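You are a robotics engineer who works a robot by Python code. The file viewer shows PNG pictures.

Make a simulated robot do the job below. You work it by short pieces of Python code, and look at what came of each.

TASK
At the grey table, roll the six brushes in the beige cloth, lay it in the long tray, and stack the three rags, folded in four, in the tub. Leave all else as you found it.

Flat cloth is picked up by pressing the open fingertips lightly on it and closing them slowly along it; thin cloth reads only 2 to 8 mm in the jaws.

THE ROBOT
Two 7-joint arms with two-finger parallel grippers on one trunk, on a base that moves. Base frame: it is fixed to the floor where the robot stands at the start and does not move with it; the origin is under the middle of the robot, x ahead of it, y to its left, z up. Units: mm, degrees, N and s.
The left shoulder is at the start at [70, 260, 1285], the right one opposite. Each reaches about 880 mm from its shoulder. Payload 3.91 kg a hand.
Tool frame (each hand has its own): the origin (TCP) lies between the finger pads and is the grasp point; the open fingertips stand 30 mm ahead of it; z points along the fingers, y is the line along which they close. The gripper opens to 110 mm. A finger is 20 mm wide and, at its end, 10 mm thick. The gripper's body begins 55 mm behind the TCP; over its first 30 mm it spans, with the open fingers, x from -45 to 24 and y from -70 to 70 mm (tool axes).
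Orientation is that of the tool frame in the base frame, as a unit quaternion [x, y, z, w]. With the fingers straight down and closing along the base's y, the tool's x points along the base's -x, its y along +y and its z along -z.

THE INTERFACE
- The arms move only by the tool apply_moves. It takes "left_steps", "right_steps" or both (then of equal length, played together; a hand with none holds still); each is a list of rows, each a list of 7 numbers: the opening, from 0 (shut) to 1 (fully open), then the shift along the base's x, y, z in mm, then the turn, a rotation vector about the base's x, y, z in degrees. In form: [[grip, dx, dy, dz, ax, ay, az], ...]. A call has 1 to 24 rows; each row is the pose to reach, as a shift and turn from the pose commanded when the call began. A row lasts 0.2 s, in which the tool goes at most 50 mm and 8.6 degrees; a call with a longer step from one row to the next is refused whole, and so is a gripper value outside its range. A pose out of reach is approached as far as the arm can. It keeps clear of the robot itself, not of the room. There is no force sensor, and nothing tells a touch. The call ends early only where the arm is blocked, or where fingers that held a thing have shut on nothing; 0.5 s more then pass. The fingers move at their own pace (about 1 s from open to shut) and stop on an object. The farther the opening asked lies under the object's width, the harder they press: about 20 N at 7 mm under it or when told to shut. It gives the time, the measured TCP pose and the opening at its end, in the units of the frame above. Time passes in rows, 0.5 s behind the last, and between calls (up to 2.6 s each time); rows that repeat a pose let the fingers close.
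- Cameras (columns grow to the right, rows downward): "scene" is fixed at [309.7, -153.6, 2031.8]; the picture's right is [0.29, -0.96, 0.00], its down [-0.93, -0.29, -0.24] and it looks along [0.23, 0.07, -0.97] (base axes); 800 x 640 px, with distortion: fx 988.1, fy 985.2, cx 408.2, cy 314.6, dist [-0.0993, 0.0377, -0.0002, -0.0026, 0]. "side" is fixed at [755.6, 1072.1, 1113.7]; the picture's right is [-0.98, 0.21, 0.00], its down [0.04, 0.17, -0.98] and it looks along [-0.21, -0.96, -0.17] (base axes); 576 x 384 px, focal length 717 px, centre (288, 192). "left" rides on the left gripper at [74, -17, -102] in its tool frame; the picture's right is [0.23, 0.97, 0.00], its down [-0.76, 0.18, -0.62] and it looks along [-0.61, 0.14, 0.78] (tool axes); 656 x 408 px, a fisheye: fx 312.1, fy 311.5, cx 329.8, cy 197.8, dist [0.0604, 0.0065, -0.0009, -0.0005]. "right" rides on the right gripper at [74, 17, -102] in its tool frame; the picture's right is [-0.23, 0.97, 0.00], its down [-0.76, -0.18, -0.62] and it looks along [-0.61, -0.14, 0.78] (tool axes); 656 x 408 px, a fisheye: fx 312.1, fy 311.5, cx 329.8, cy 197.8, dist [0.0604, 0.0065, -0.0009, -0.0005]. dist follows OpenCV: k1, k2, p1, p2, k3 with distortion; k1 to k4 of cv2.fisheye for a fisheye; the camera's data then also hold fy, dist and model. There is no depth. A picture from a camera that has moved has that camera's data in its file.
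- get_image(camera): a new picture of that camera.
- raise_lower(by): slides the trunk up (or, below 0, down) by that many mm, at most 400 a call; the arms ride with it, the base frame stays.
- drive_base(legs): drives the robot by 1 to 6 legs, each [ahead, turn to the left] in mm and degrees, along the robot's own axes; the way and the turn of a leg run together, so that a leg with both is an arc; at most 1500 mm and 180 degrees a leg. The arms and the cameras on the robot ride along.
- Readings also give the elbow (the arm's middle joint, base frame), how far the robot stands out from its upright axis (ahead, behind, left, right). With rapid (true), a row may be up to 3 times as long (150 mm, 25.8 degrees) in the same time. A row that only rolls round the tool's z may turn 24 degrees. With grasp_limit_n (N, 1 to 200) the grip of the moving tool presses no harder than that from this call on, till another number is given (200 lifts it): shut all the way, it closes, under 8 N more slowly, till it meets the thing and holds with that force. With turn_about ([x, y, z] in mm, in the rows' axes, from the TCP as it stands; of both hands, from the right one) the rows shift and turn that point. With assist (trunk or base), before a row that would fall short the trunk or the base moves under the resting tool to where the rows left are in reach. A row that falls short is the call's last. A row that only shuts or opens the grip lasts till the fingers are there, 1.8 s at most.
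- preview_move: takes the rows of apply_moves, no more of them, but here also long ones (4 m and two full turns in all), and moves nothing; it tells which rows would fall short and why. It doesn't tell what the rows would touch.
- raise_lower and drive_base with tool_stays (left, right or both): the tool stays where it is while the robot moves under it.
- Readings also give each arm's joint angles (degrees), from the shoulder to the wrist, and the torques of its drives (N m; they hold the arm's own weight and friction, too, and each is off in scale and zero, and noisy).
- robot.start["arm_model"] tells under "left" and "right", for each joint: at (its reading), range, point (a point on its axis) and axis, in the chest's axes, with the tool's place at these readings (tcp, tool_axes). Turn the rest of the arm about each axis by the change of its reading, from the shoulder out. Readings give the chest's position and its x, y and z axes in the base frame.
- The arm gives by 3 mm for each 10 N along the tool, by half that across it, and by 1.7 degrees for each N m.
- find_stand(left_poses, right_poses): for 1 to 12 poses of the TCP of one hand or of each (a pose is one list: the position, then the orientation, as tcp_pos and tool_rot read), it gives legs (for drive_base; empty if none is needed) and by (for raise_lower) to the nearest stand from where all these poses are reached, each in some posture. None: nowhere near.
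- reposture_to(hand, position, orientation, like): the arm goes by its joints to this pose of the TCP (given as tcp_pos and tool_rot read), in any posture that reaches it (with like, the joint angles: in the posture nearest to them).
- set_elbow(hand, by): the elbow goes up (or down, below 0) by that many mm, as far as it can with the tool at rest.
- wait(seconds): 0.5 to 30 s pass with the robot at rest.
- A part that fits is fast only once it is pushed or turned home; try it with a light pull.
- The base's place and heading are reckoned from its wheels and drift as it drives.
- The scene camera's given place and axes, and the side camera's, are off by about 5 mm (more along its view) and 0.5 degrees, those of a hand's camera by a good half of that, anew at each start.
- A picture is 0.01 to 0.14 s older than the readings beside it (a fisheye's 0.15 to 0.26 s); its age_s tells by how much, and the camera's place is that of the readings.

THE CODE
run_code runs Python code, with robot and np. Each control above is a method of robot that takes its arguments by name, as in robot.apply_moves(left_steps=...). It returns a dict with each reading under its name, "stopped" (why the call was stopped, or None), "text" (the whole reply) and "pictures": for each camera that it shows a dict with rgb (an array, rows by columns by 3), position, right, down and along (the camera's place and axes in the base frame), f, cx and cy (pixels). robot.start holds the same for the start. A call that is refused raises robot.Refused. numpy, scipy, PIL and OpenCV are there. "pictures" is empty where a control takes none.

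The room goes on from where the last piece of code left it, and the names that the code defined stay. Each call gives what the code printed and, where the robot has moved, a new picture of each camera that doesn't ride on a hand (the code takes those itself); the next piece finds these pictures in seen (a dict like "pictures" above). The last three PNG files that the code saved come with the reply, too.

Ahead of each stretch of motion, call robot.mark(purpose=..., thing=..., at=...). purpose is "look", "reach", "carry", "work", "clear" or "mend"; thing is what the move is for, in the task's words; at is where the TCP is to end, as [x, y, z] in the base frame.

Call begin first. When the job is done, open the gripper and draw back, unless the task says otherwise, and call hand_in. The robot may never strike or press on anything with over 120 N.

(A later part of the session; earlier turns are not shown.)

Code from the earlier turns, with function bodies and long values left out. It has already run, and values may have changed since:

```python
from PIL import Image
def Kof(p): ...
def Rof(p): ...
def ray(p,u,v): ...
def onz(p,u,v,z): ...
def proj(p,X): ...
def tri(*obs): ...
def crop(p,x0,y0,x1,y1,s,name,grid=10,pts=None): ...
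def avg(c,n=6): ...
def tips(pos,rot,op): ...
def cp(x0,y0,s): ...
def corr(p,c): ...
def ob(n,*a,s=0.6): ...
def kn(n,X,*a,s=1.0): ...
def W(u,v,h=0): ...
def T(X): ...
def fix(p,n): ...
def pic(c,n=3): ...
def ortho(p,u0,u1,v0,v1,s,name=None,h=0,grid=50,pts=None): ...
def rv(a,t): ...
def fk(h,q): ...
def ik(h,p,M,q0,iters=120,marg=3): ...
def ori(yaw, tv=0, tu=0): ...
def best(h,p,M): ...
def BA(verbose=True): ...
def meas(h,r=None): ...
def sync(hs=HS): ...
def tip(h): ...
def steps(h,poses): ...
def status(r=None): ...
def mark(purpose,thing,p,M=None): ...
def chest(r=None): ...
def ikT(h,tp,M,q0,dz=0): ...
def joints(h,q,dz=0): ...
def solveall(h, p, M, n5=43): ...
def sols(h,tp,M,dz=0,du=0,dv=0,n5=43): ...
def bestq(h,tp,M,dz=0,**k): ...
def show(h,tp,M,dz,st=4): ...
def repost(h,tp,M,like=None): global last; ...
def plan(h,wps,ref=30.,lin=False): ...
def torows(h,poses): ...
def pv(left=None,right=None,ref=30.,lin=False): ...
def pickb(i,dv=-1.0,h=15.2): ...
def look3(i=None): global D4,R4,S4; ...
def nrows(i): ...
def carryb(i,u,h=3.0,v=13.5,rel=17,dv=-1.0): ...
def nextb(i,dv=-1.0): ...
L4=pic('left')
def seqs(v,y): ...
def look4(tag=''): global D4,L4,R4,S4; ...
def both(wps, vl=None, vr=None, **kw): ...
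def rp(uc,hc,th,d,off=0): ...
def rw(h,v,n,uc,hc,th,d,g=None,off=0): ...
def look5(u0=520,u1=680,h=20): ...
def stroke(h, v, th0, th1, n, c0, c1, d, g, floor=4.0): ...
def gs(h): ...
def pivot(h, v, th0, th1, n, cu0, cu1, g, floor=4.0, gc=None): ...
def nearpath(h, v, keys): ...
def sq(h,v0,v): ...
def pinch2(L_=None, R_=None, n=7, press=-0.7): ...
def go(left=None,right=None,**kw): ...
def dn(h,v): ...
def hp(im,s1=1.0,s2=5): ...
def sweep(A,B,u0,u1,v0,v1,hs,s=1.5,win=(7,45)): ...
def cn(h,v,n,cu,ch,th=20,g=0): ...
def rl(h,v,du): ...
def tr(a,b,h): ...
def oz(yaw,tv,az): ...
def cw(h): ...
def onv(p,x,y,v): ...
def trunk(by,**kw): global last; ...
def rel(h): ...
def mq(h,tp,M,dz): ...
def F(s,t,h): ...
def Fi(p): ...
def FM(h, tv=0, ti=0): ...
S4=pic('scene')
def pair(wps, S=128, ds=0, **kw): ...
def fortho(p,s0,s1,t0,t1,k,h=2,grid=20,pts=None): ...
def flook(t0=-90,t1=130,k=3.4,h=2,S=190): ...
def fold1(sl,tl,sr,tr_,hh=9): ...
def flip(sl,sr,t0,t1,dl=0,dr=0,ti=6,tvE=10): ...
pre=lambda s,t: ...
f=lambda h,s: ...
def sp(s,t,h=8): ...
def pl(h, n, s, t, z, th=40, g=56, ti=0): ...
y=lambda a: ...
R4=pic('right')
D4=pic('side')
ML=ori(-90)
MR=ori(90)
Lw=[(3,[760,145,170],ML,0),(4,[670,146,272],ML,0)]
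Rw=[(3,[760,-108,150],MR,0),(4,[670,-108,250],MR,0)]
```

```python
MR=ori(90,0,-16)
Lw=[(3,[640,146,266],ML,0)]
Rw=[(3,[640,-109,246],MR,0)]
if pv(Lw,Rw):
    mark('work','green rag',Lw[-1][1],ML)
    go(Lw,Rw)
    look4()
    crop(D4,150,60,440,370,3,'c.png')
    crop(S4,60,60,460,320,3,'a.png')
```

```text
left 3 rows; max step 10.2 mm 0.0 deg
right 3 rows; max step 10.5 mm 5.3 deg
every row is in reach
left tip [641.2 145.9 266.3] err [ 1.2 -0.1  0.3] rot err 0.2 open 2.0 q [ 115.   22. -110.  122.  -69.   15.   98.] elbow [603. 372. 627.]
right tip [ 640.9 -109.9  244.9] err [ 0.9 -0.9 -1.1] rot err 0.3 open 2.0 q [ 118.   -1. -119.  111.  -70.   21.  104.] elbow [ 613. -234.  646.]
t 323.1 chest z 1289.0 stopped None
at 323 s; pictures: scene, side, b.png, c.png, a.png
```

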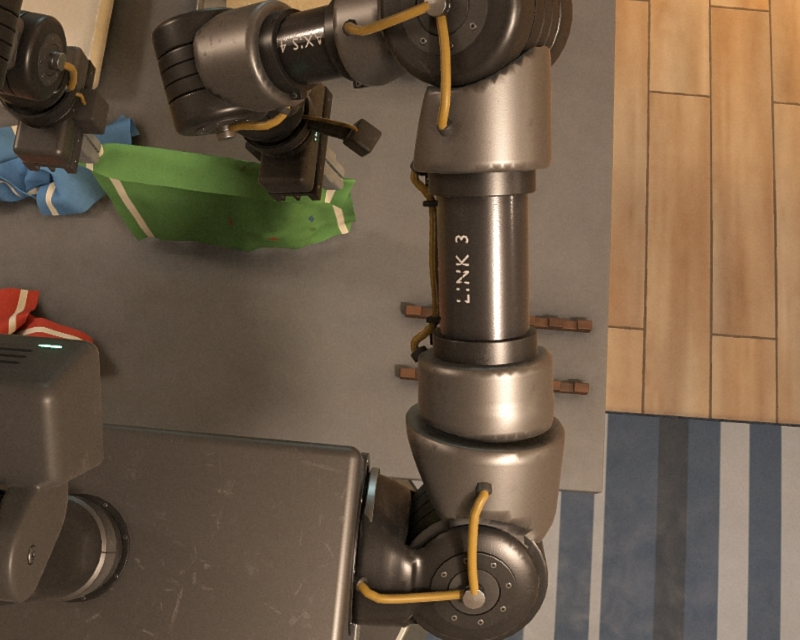

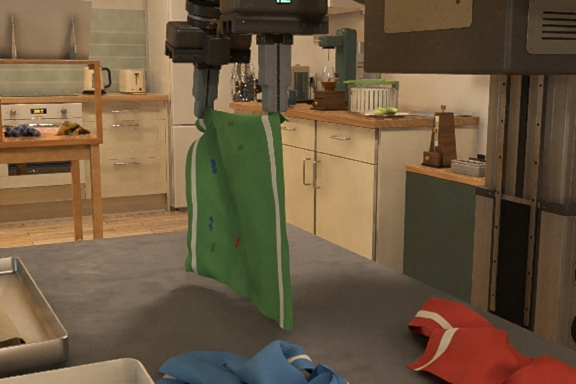

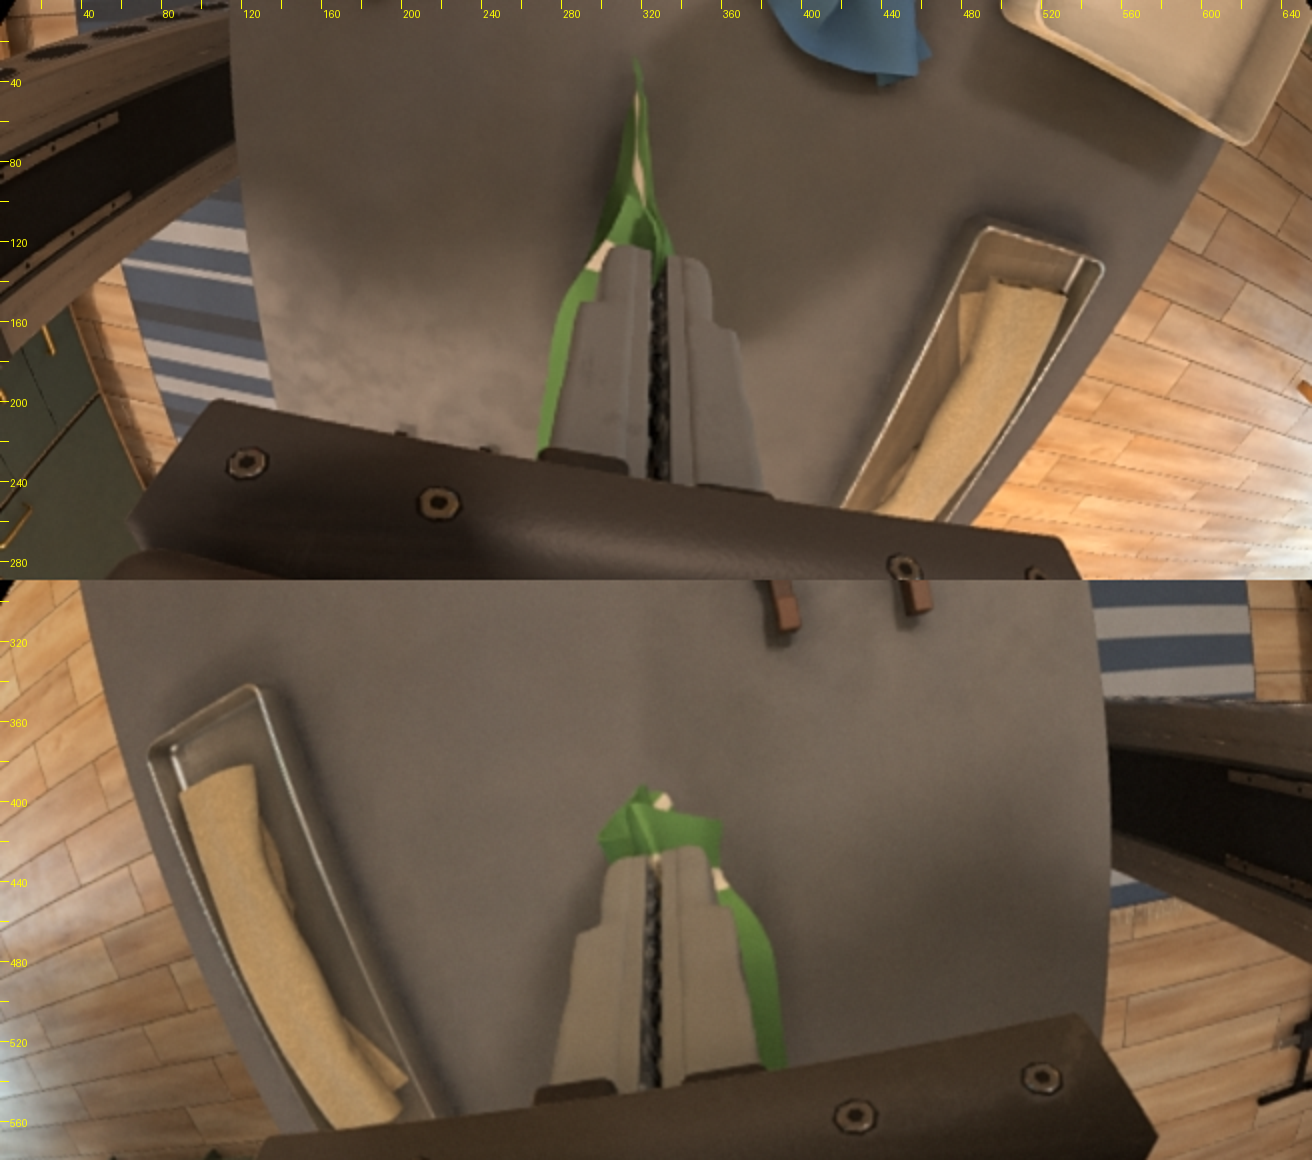

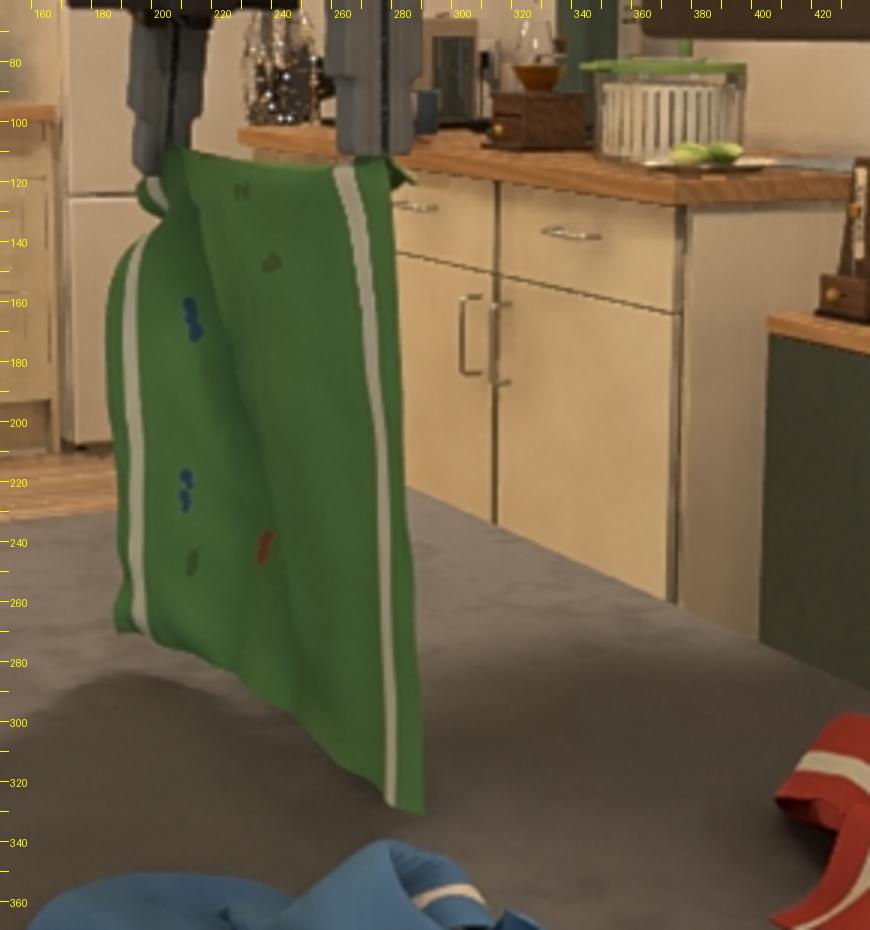

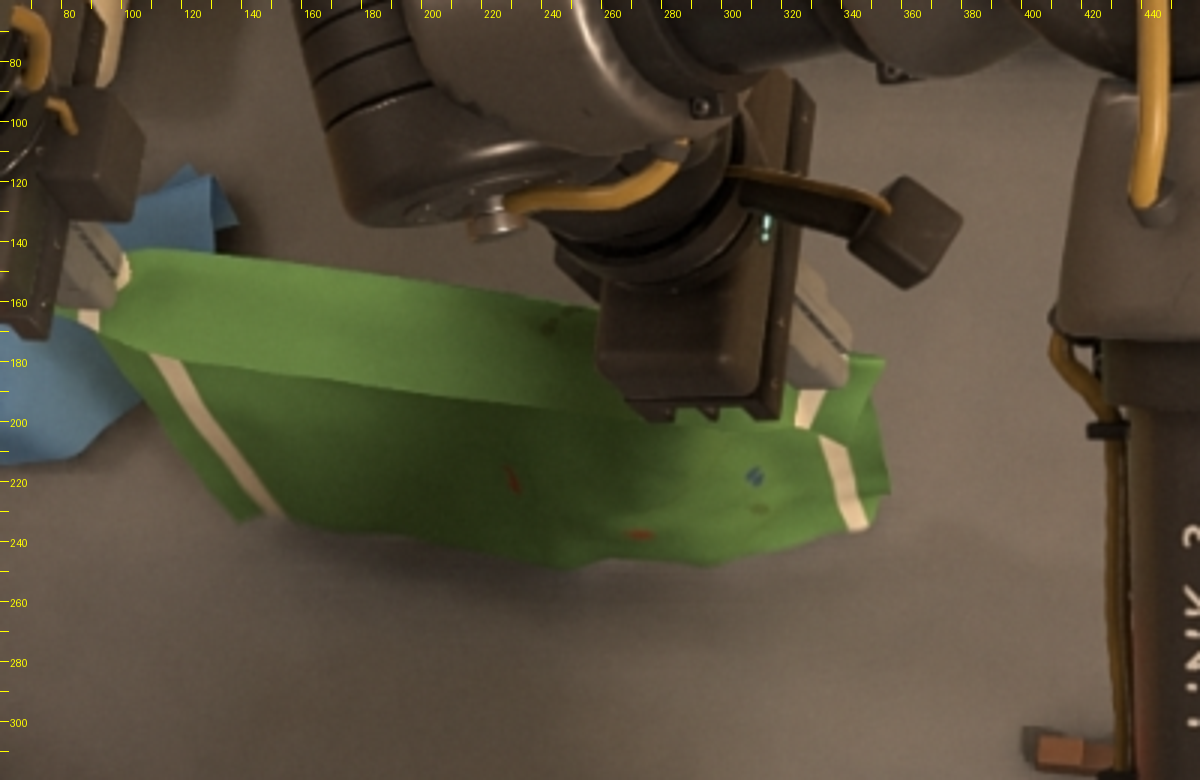

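```python
pts=[(2,652,252),(3,685,238),(3,740,190),(4,812,118)]
Lw=[(n,[u,146,h],ML,0) for n,u,h in pts]
Rw=[(n,[u,-109,h-24],MR,0) for n,u,h in pts]
if pv(Lw,Rw):
    mark('work','green rag',Lw[-1][1],ML)
    go(Lw,Rw)
    look4(); flook(-110,150,3.0)
```

```text
left 12 rows; max step 26.6 mm 0.0 deg
right 12 rows; max step 26.6 mm 0.0 deg
every row is in reach
left tip [813.6 145.6 118.1] err [ 1.6 -0.4  0.1] rot err 0.2 open 2.0 q [  96.    9. -124.   70.  -60.   17.   64.] elbow [649. 289. 508.]
right tip [ 813.1 -110.5   93. ] err [ 1.1 -1.5 -1. ] rot err 0.2 open 2.0 q [  91.  -13. -135.   48.  -70.   22.   63.] elbow [ 636. -162.  468.]
t 328.8 chest z 1289.1 stopped None
at 329 s; pictures: scene, side, c.png, b.png, a.png
```

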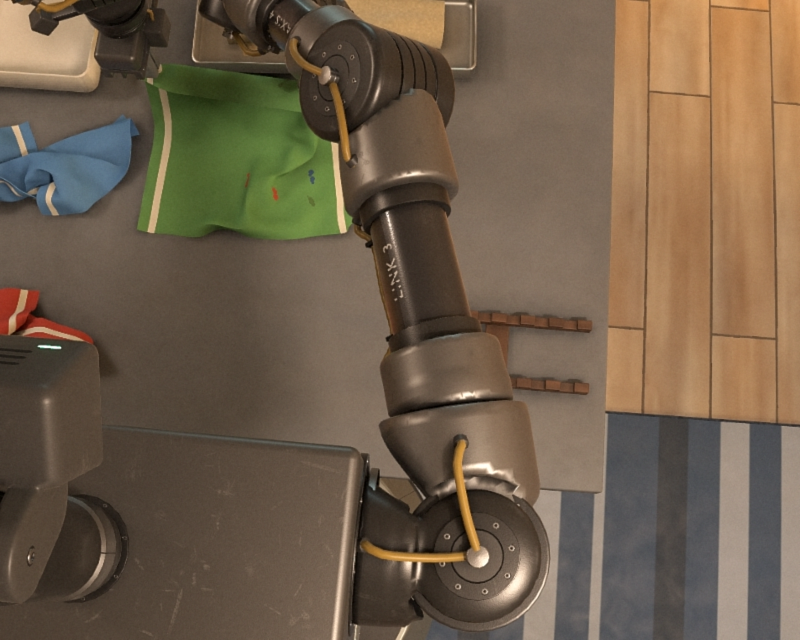

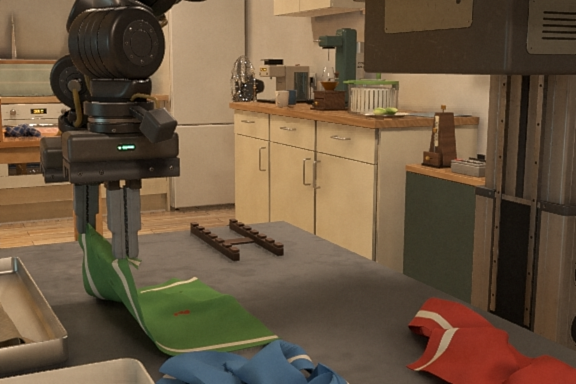

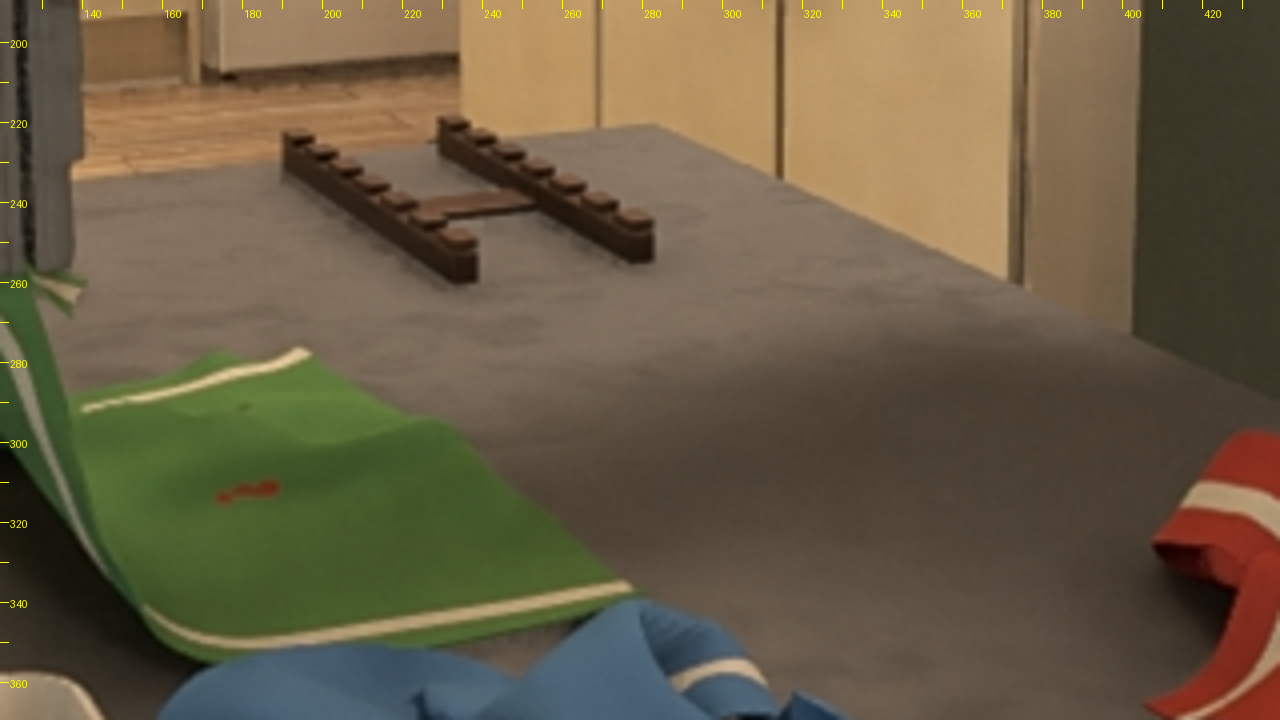

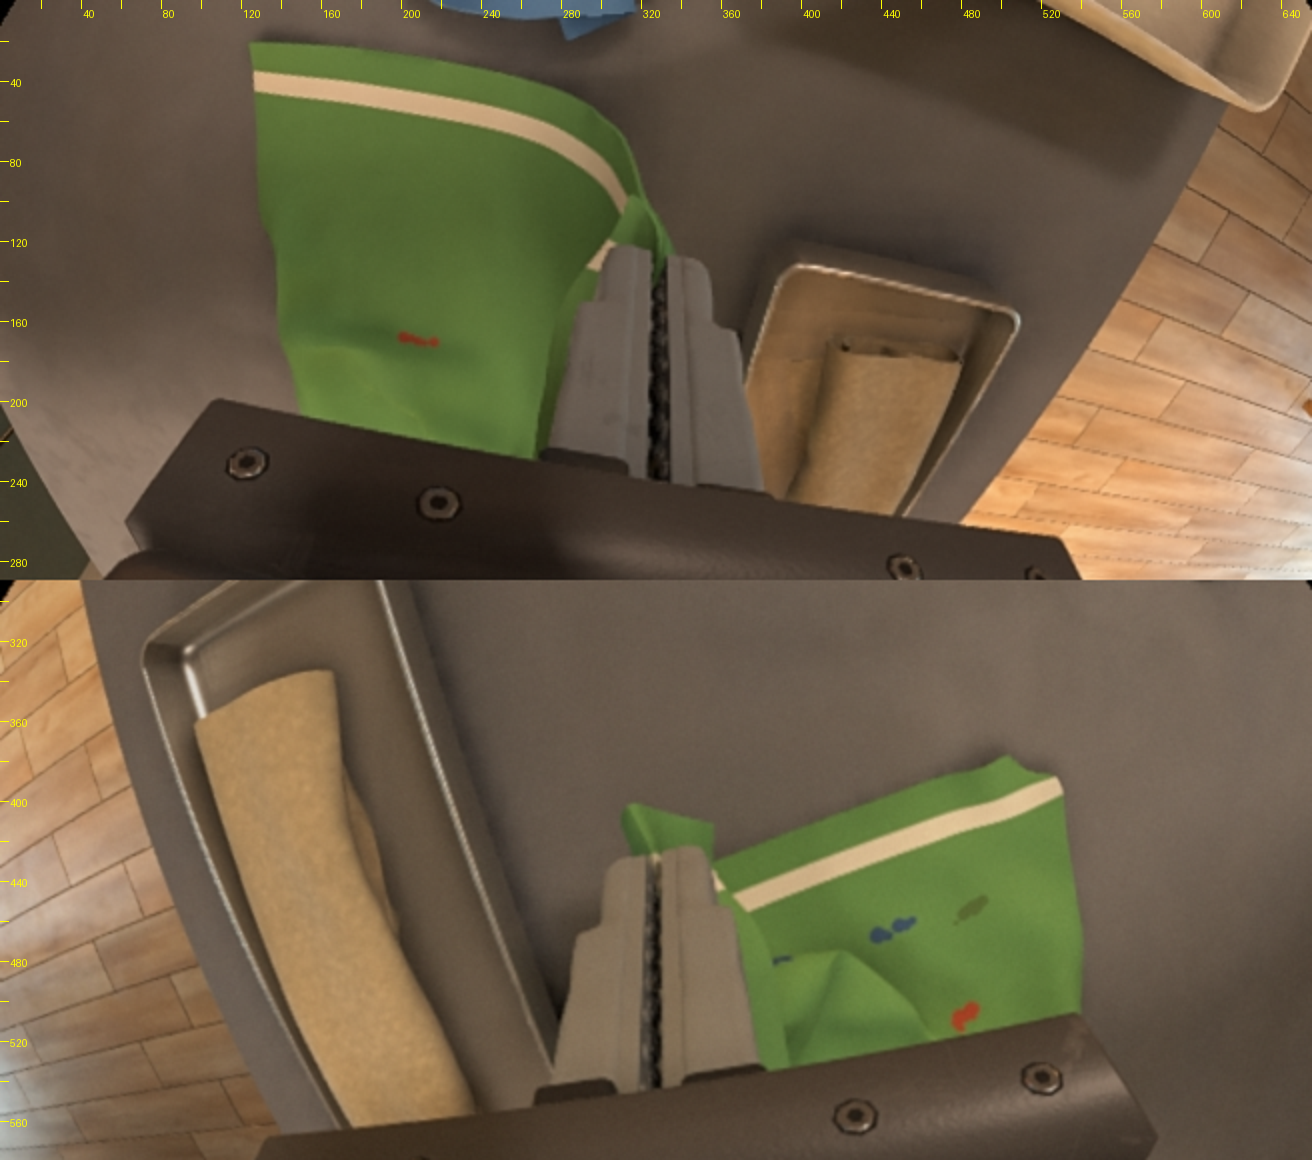

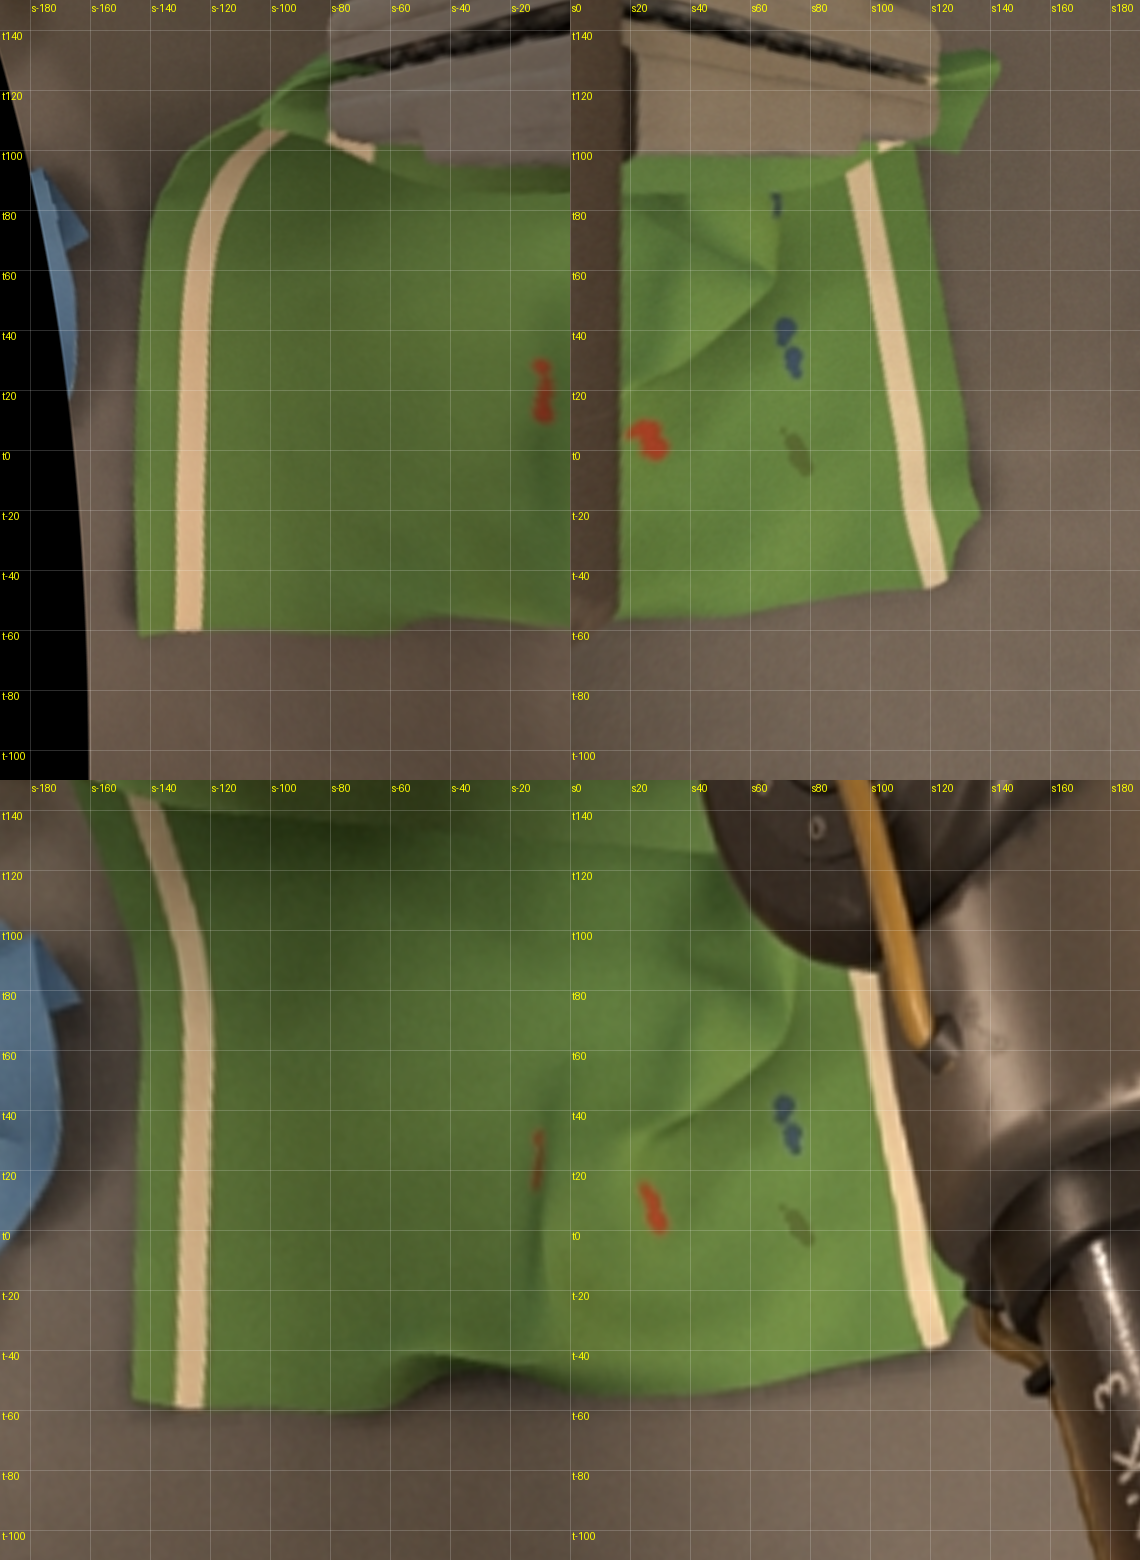

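```python
Lw=[(2,[772,148,108],ML,0),(2,[728,150,78],ML,0),(2,[696,151,42],ML,0),(3,[676,151,12],ML,0)]
Rw=[(2,[778,-107,86],MR,0),(2,[740,-105,62],MR,0),(2,[713,-104,34],MR,0),(3,[696,-104,13],MR,0)]
if pv(Lw,Rw):
    mark('work','green rag',Lw[-1][1],ML)
    go(Lw,Rw)
    look4(); flook(-110,130,3.0)
```

```text
left 9 rows; max step 27.5 mm 0.0 deg
right 9 rows; max step 23.0 mm 0.0 deg
every row is in reach
left tip [677.5 150.5  12.3] err [ 1.5 -0.5  0.3] rot err 0.3 open 2.0 q [  86.   16. -125.   97.  -54.   -7.   79.] elbow [641. 336. 442.]
right tip [ 697.5 -105.    13.1] err [ 1.5 -1.   0.1] rot err 0.1 open 2.0 q [  85.   -6. -127.   77.  -70.    1.   84.] elbow [ 642. -205.  429.]
t 331.1 chest z 1289.1 stopped None
at 331 s; pictures: scene, side, c.png, b.png, a.png
```

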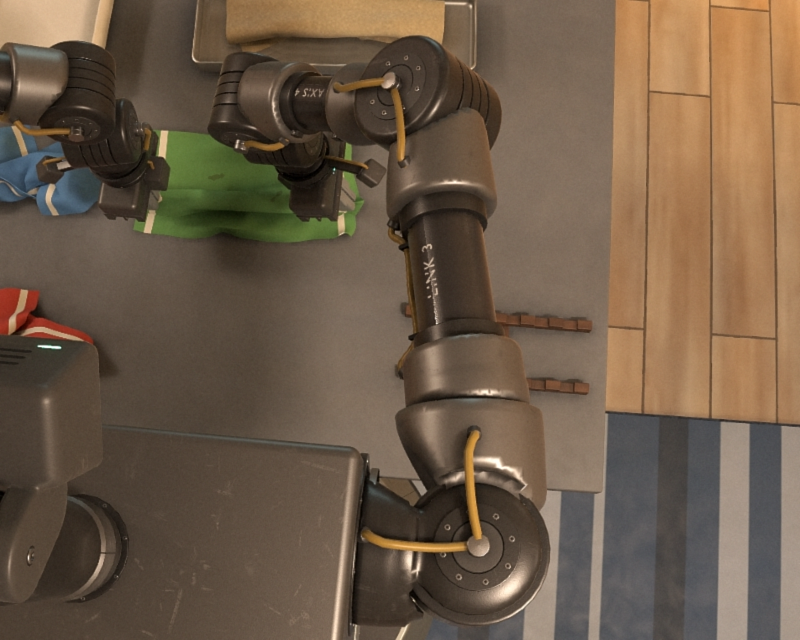

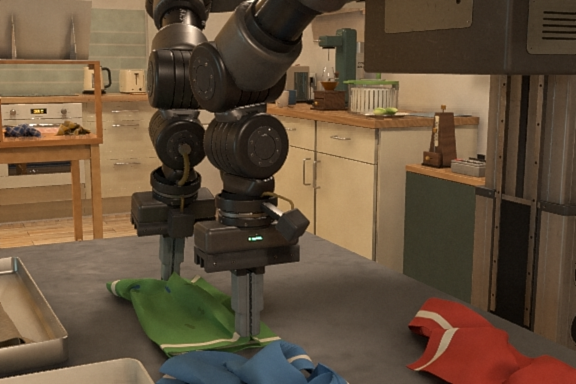

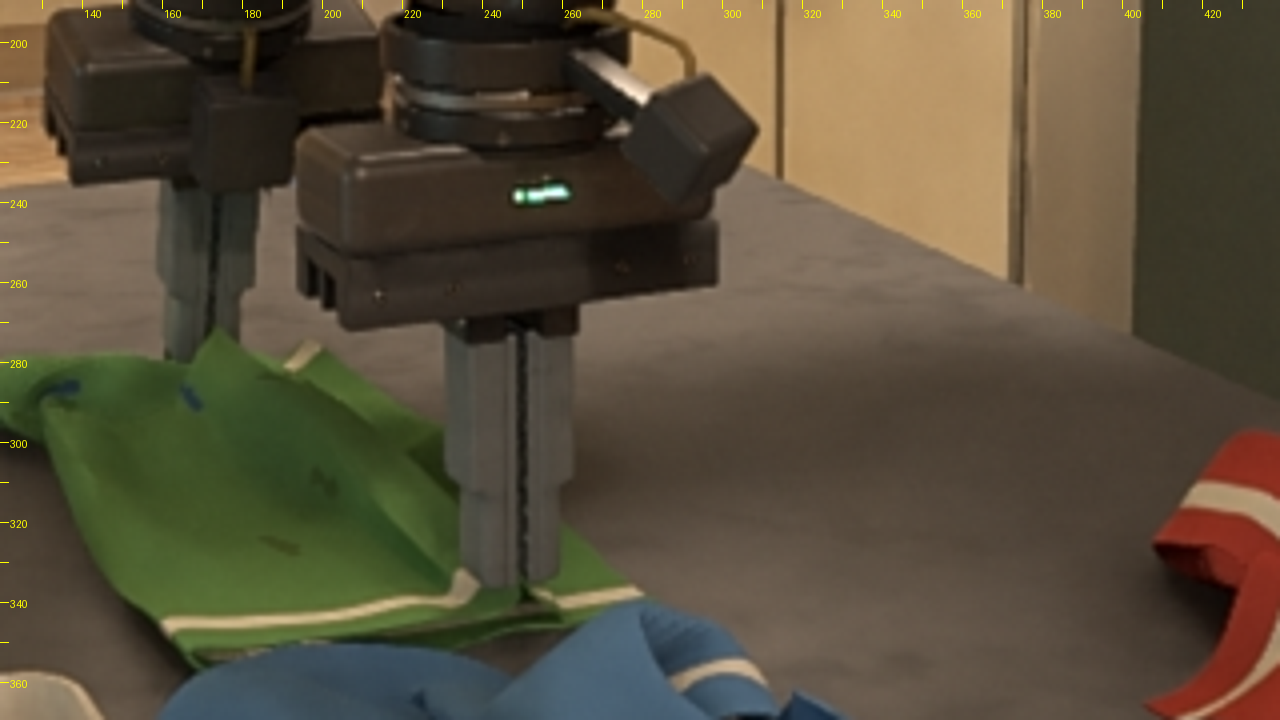

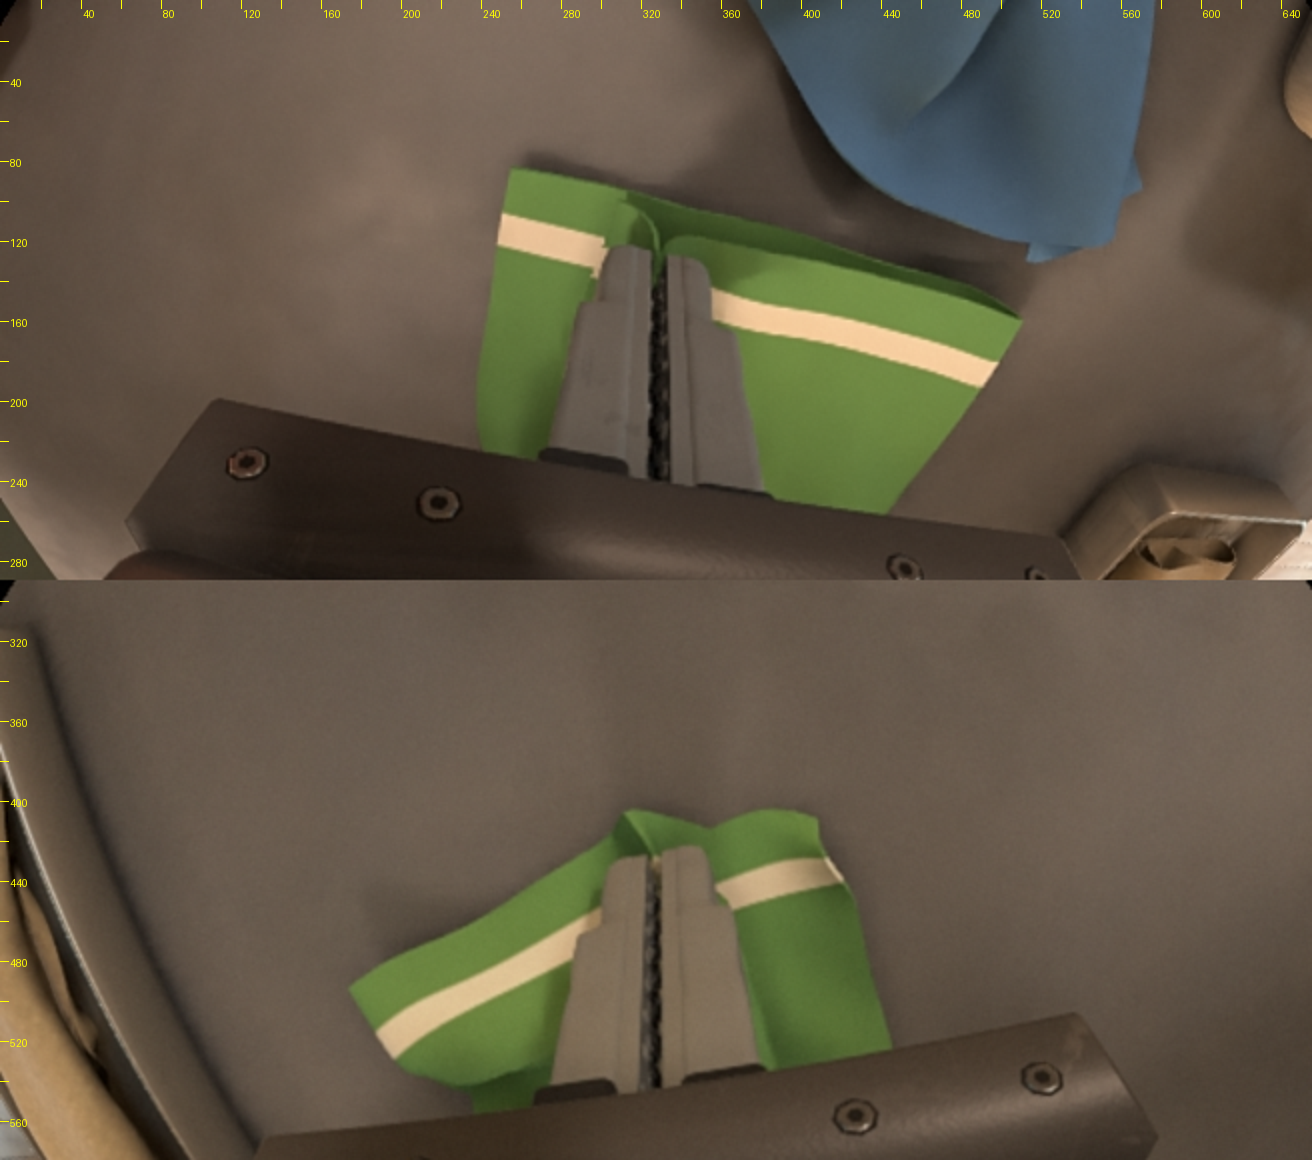

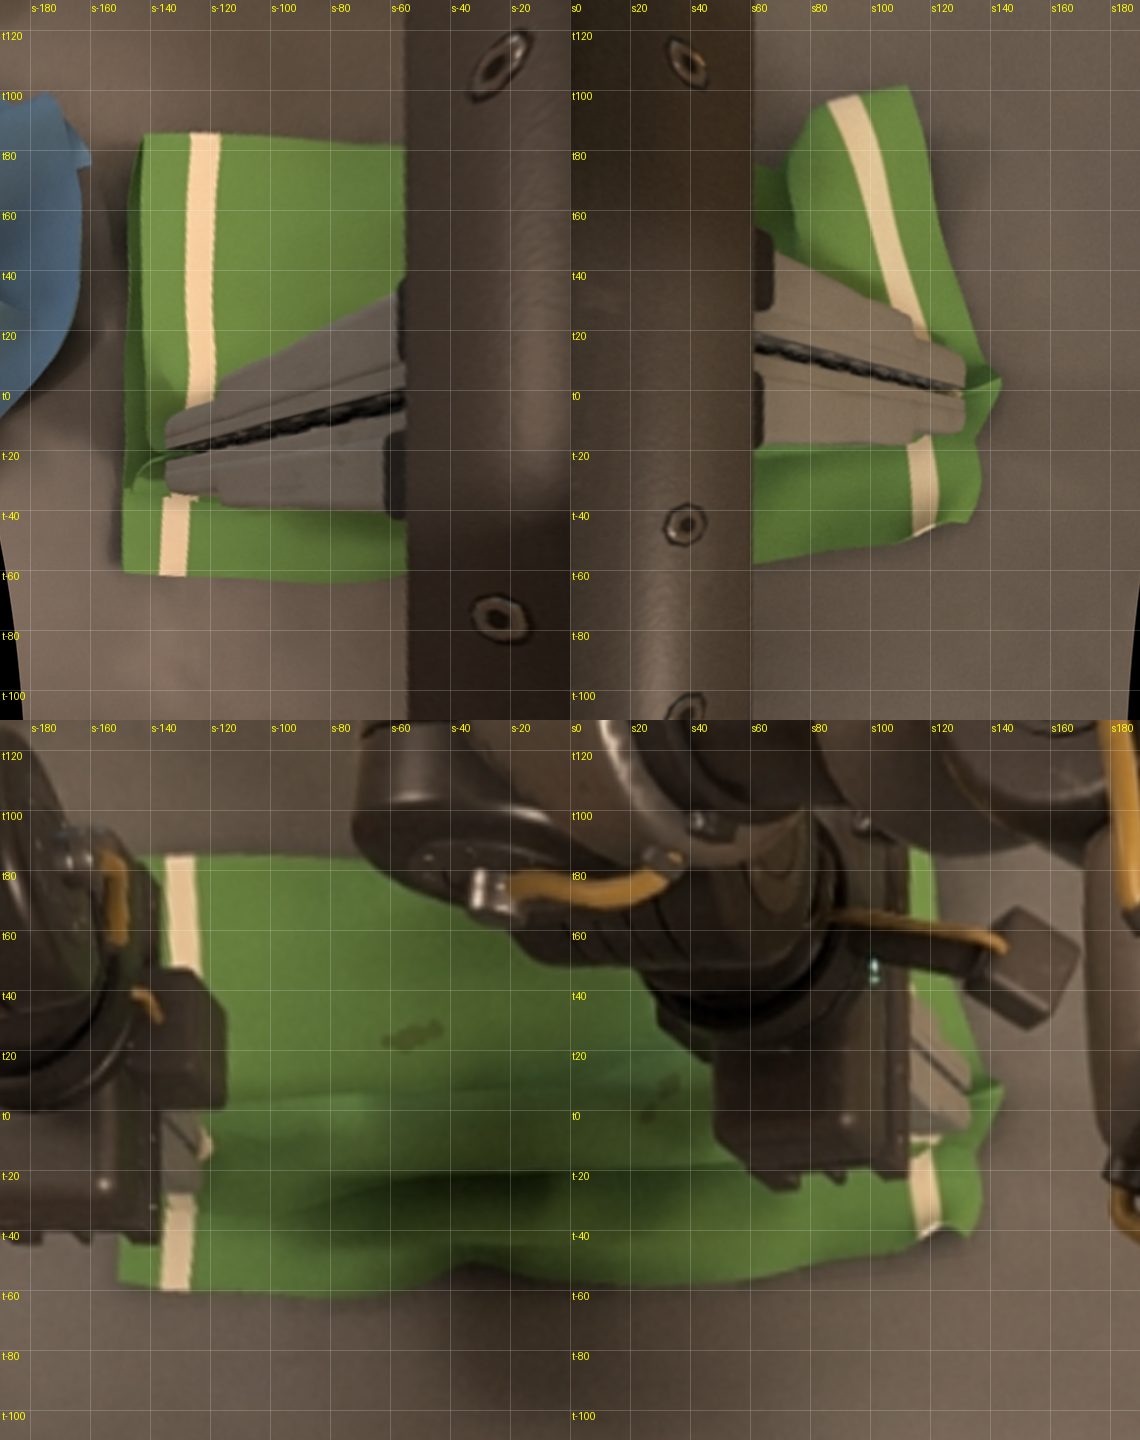

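```python
Lw=[(3,[660,152,8],ML,0),(1,None,None,26),(1,),(3,[668,150,75],ML,40)]
Rw=[(3,[675,-106,9],MR,0),(1,None,None,26),(1,),(3,[700,-95,75],ori(90),60)]
mark('work','green rag',Lw[0][1],ML)
go(Lw[:1],Rw[:1],quiet=True)
mark('clear','green rag',Lw[-1][1],ML)
go(Lw[1:],Rw[1:])
look4(); flook(-110,130,3.0)
```

```text
left tip [668.8 149.3  74.8] err [ 0.8 -0.7 -0.2] rot err 0.5 open 40.2 q [  94.   18. -123.  106.  -58.   -5.   86.] elbow [640. 348. 489.]
right tip [700.6 -96.6  74. ] err [ 0.6 -1.6 -1. ] rot err 0.2 open 60.1 q [  92.    8. -120.   93.  -61.    0.   84.] elbow [ 649. -295.  479.]
t 335.0 chest z 1288.5 stopped None
at 335 s; pictures: scene, side, c.png, b.png, a.png
```

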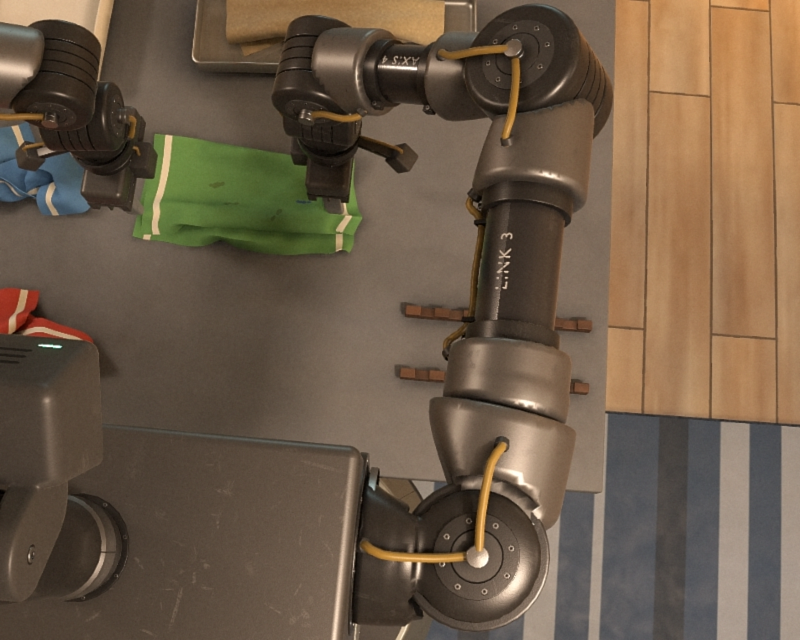

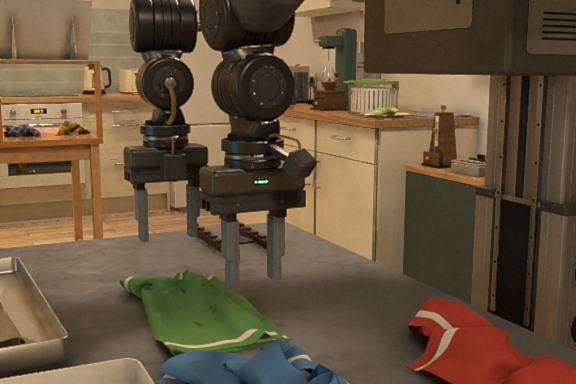

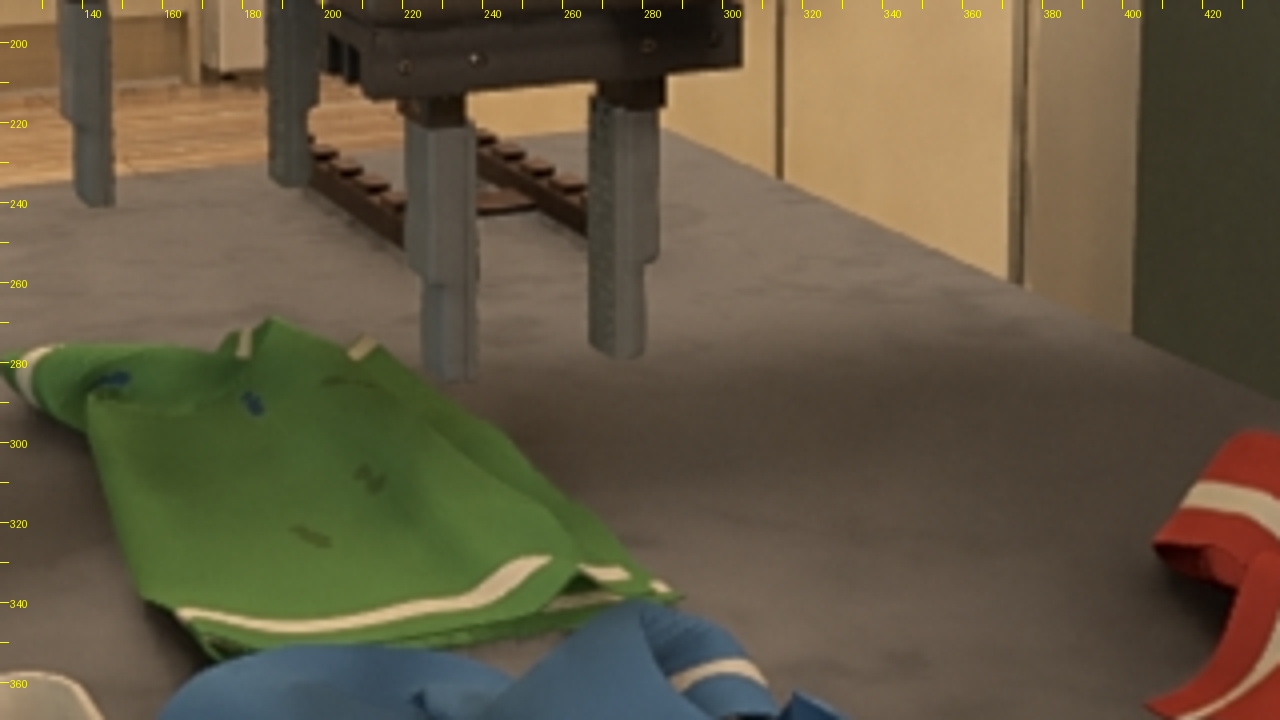

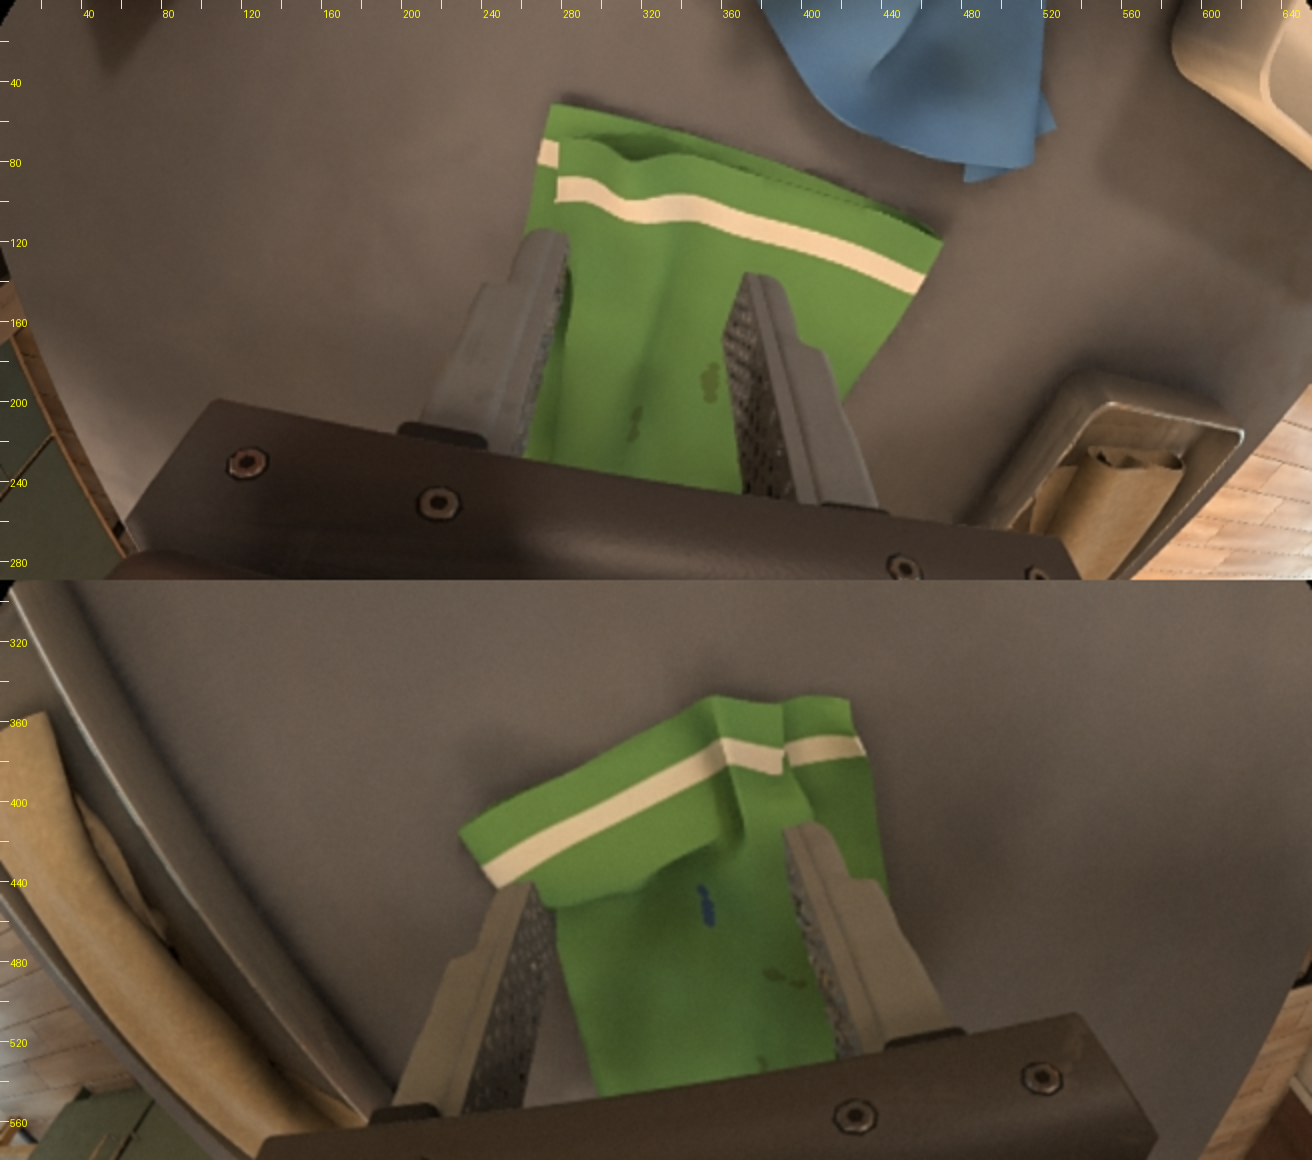

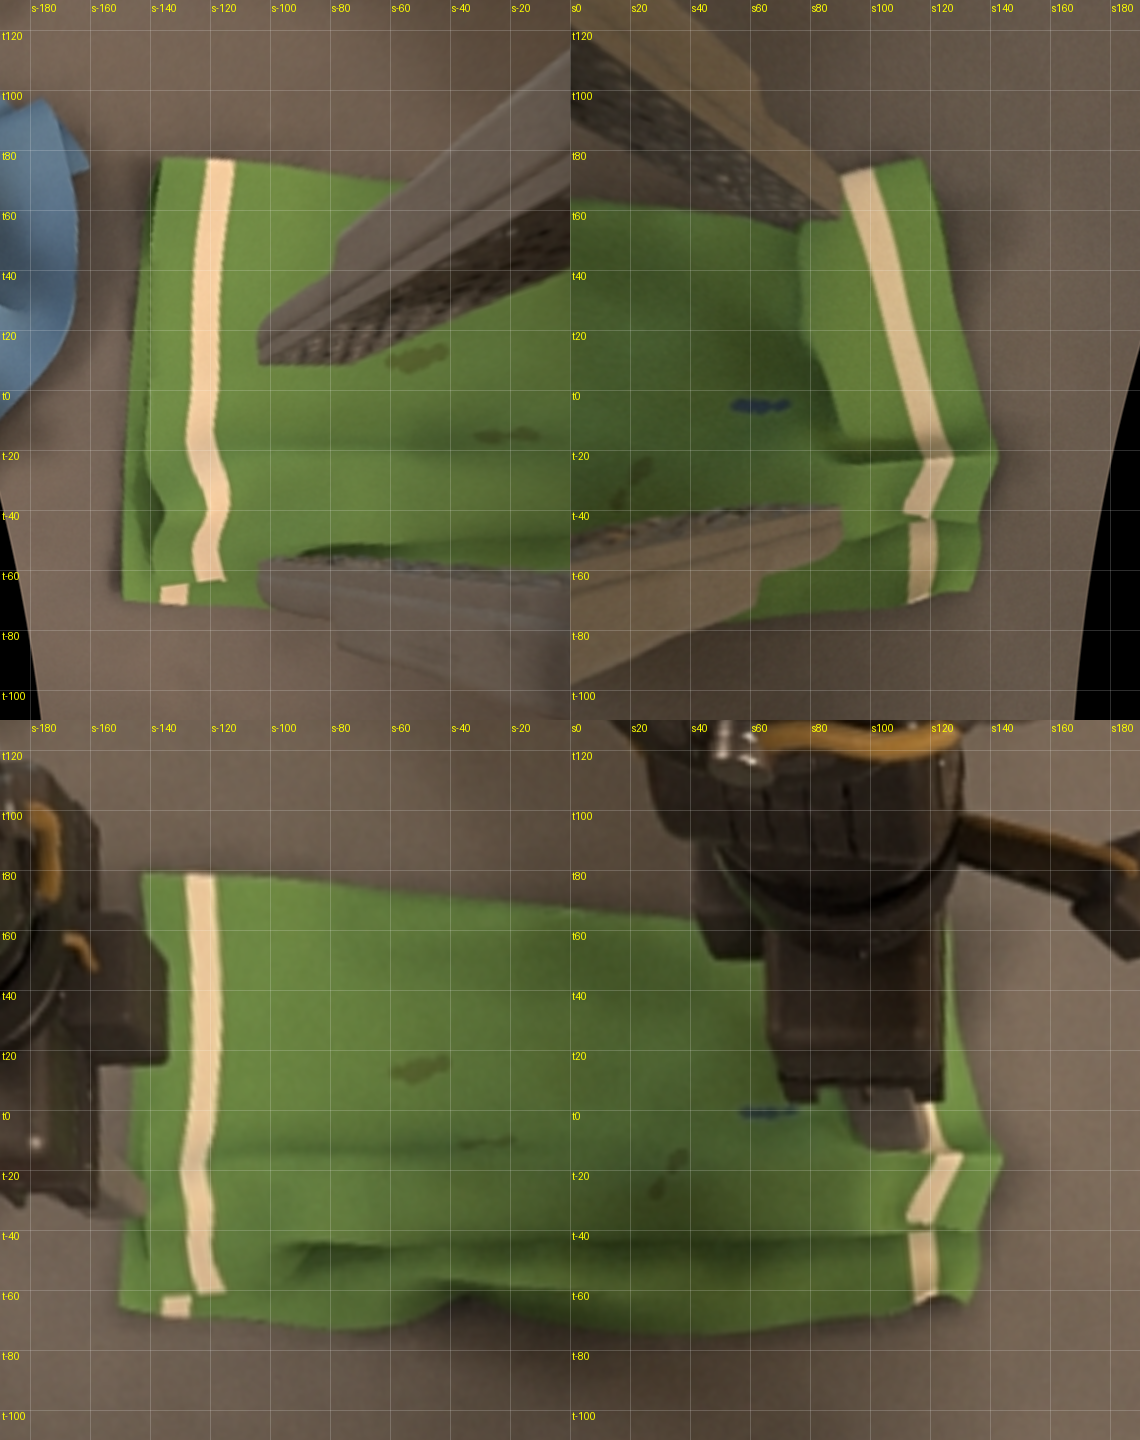

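```python
crop(S4,125,120,375,265,6,'a.png')
crop(R4,215,40,455,260,5,'b.png')
crop(D4,110,255,300,365,7,'c.png')
```

```text
at 335 s; pictures: a.png, b.png, c.png
```

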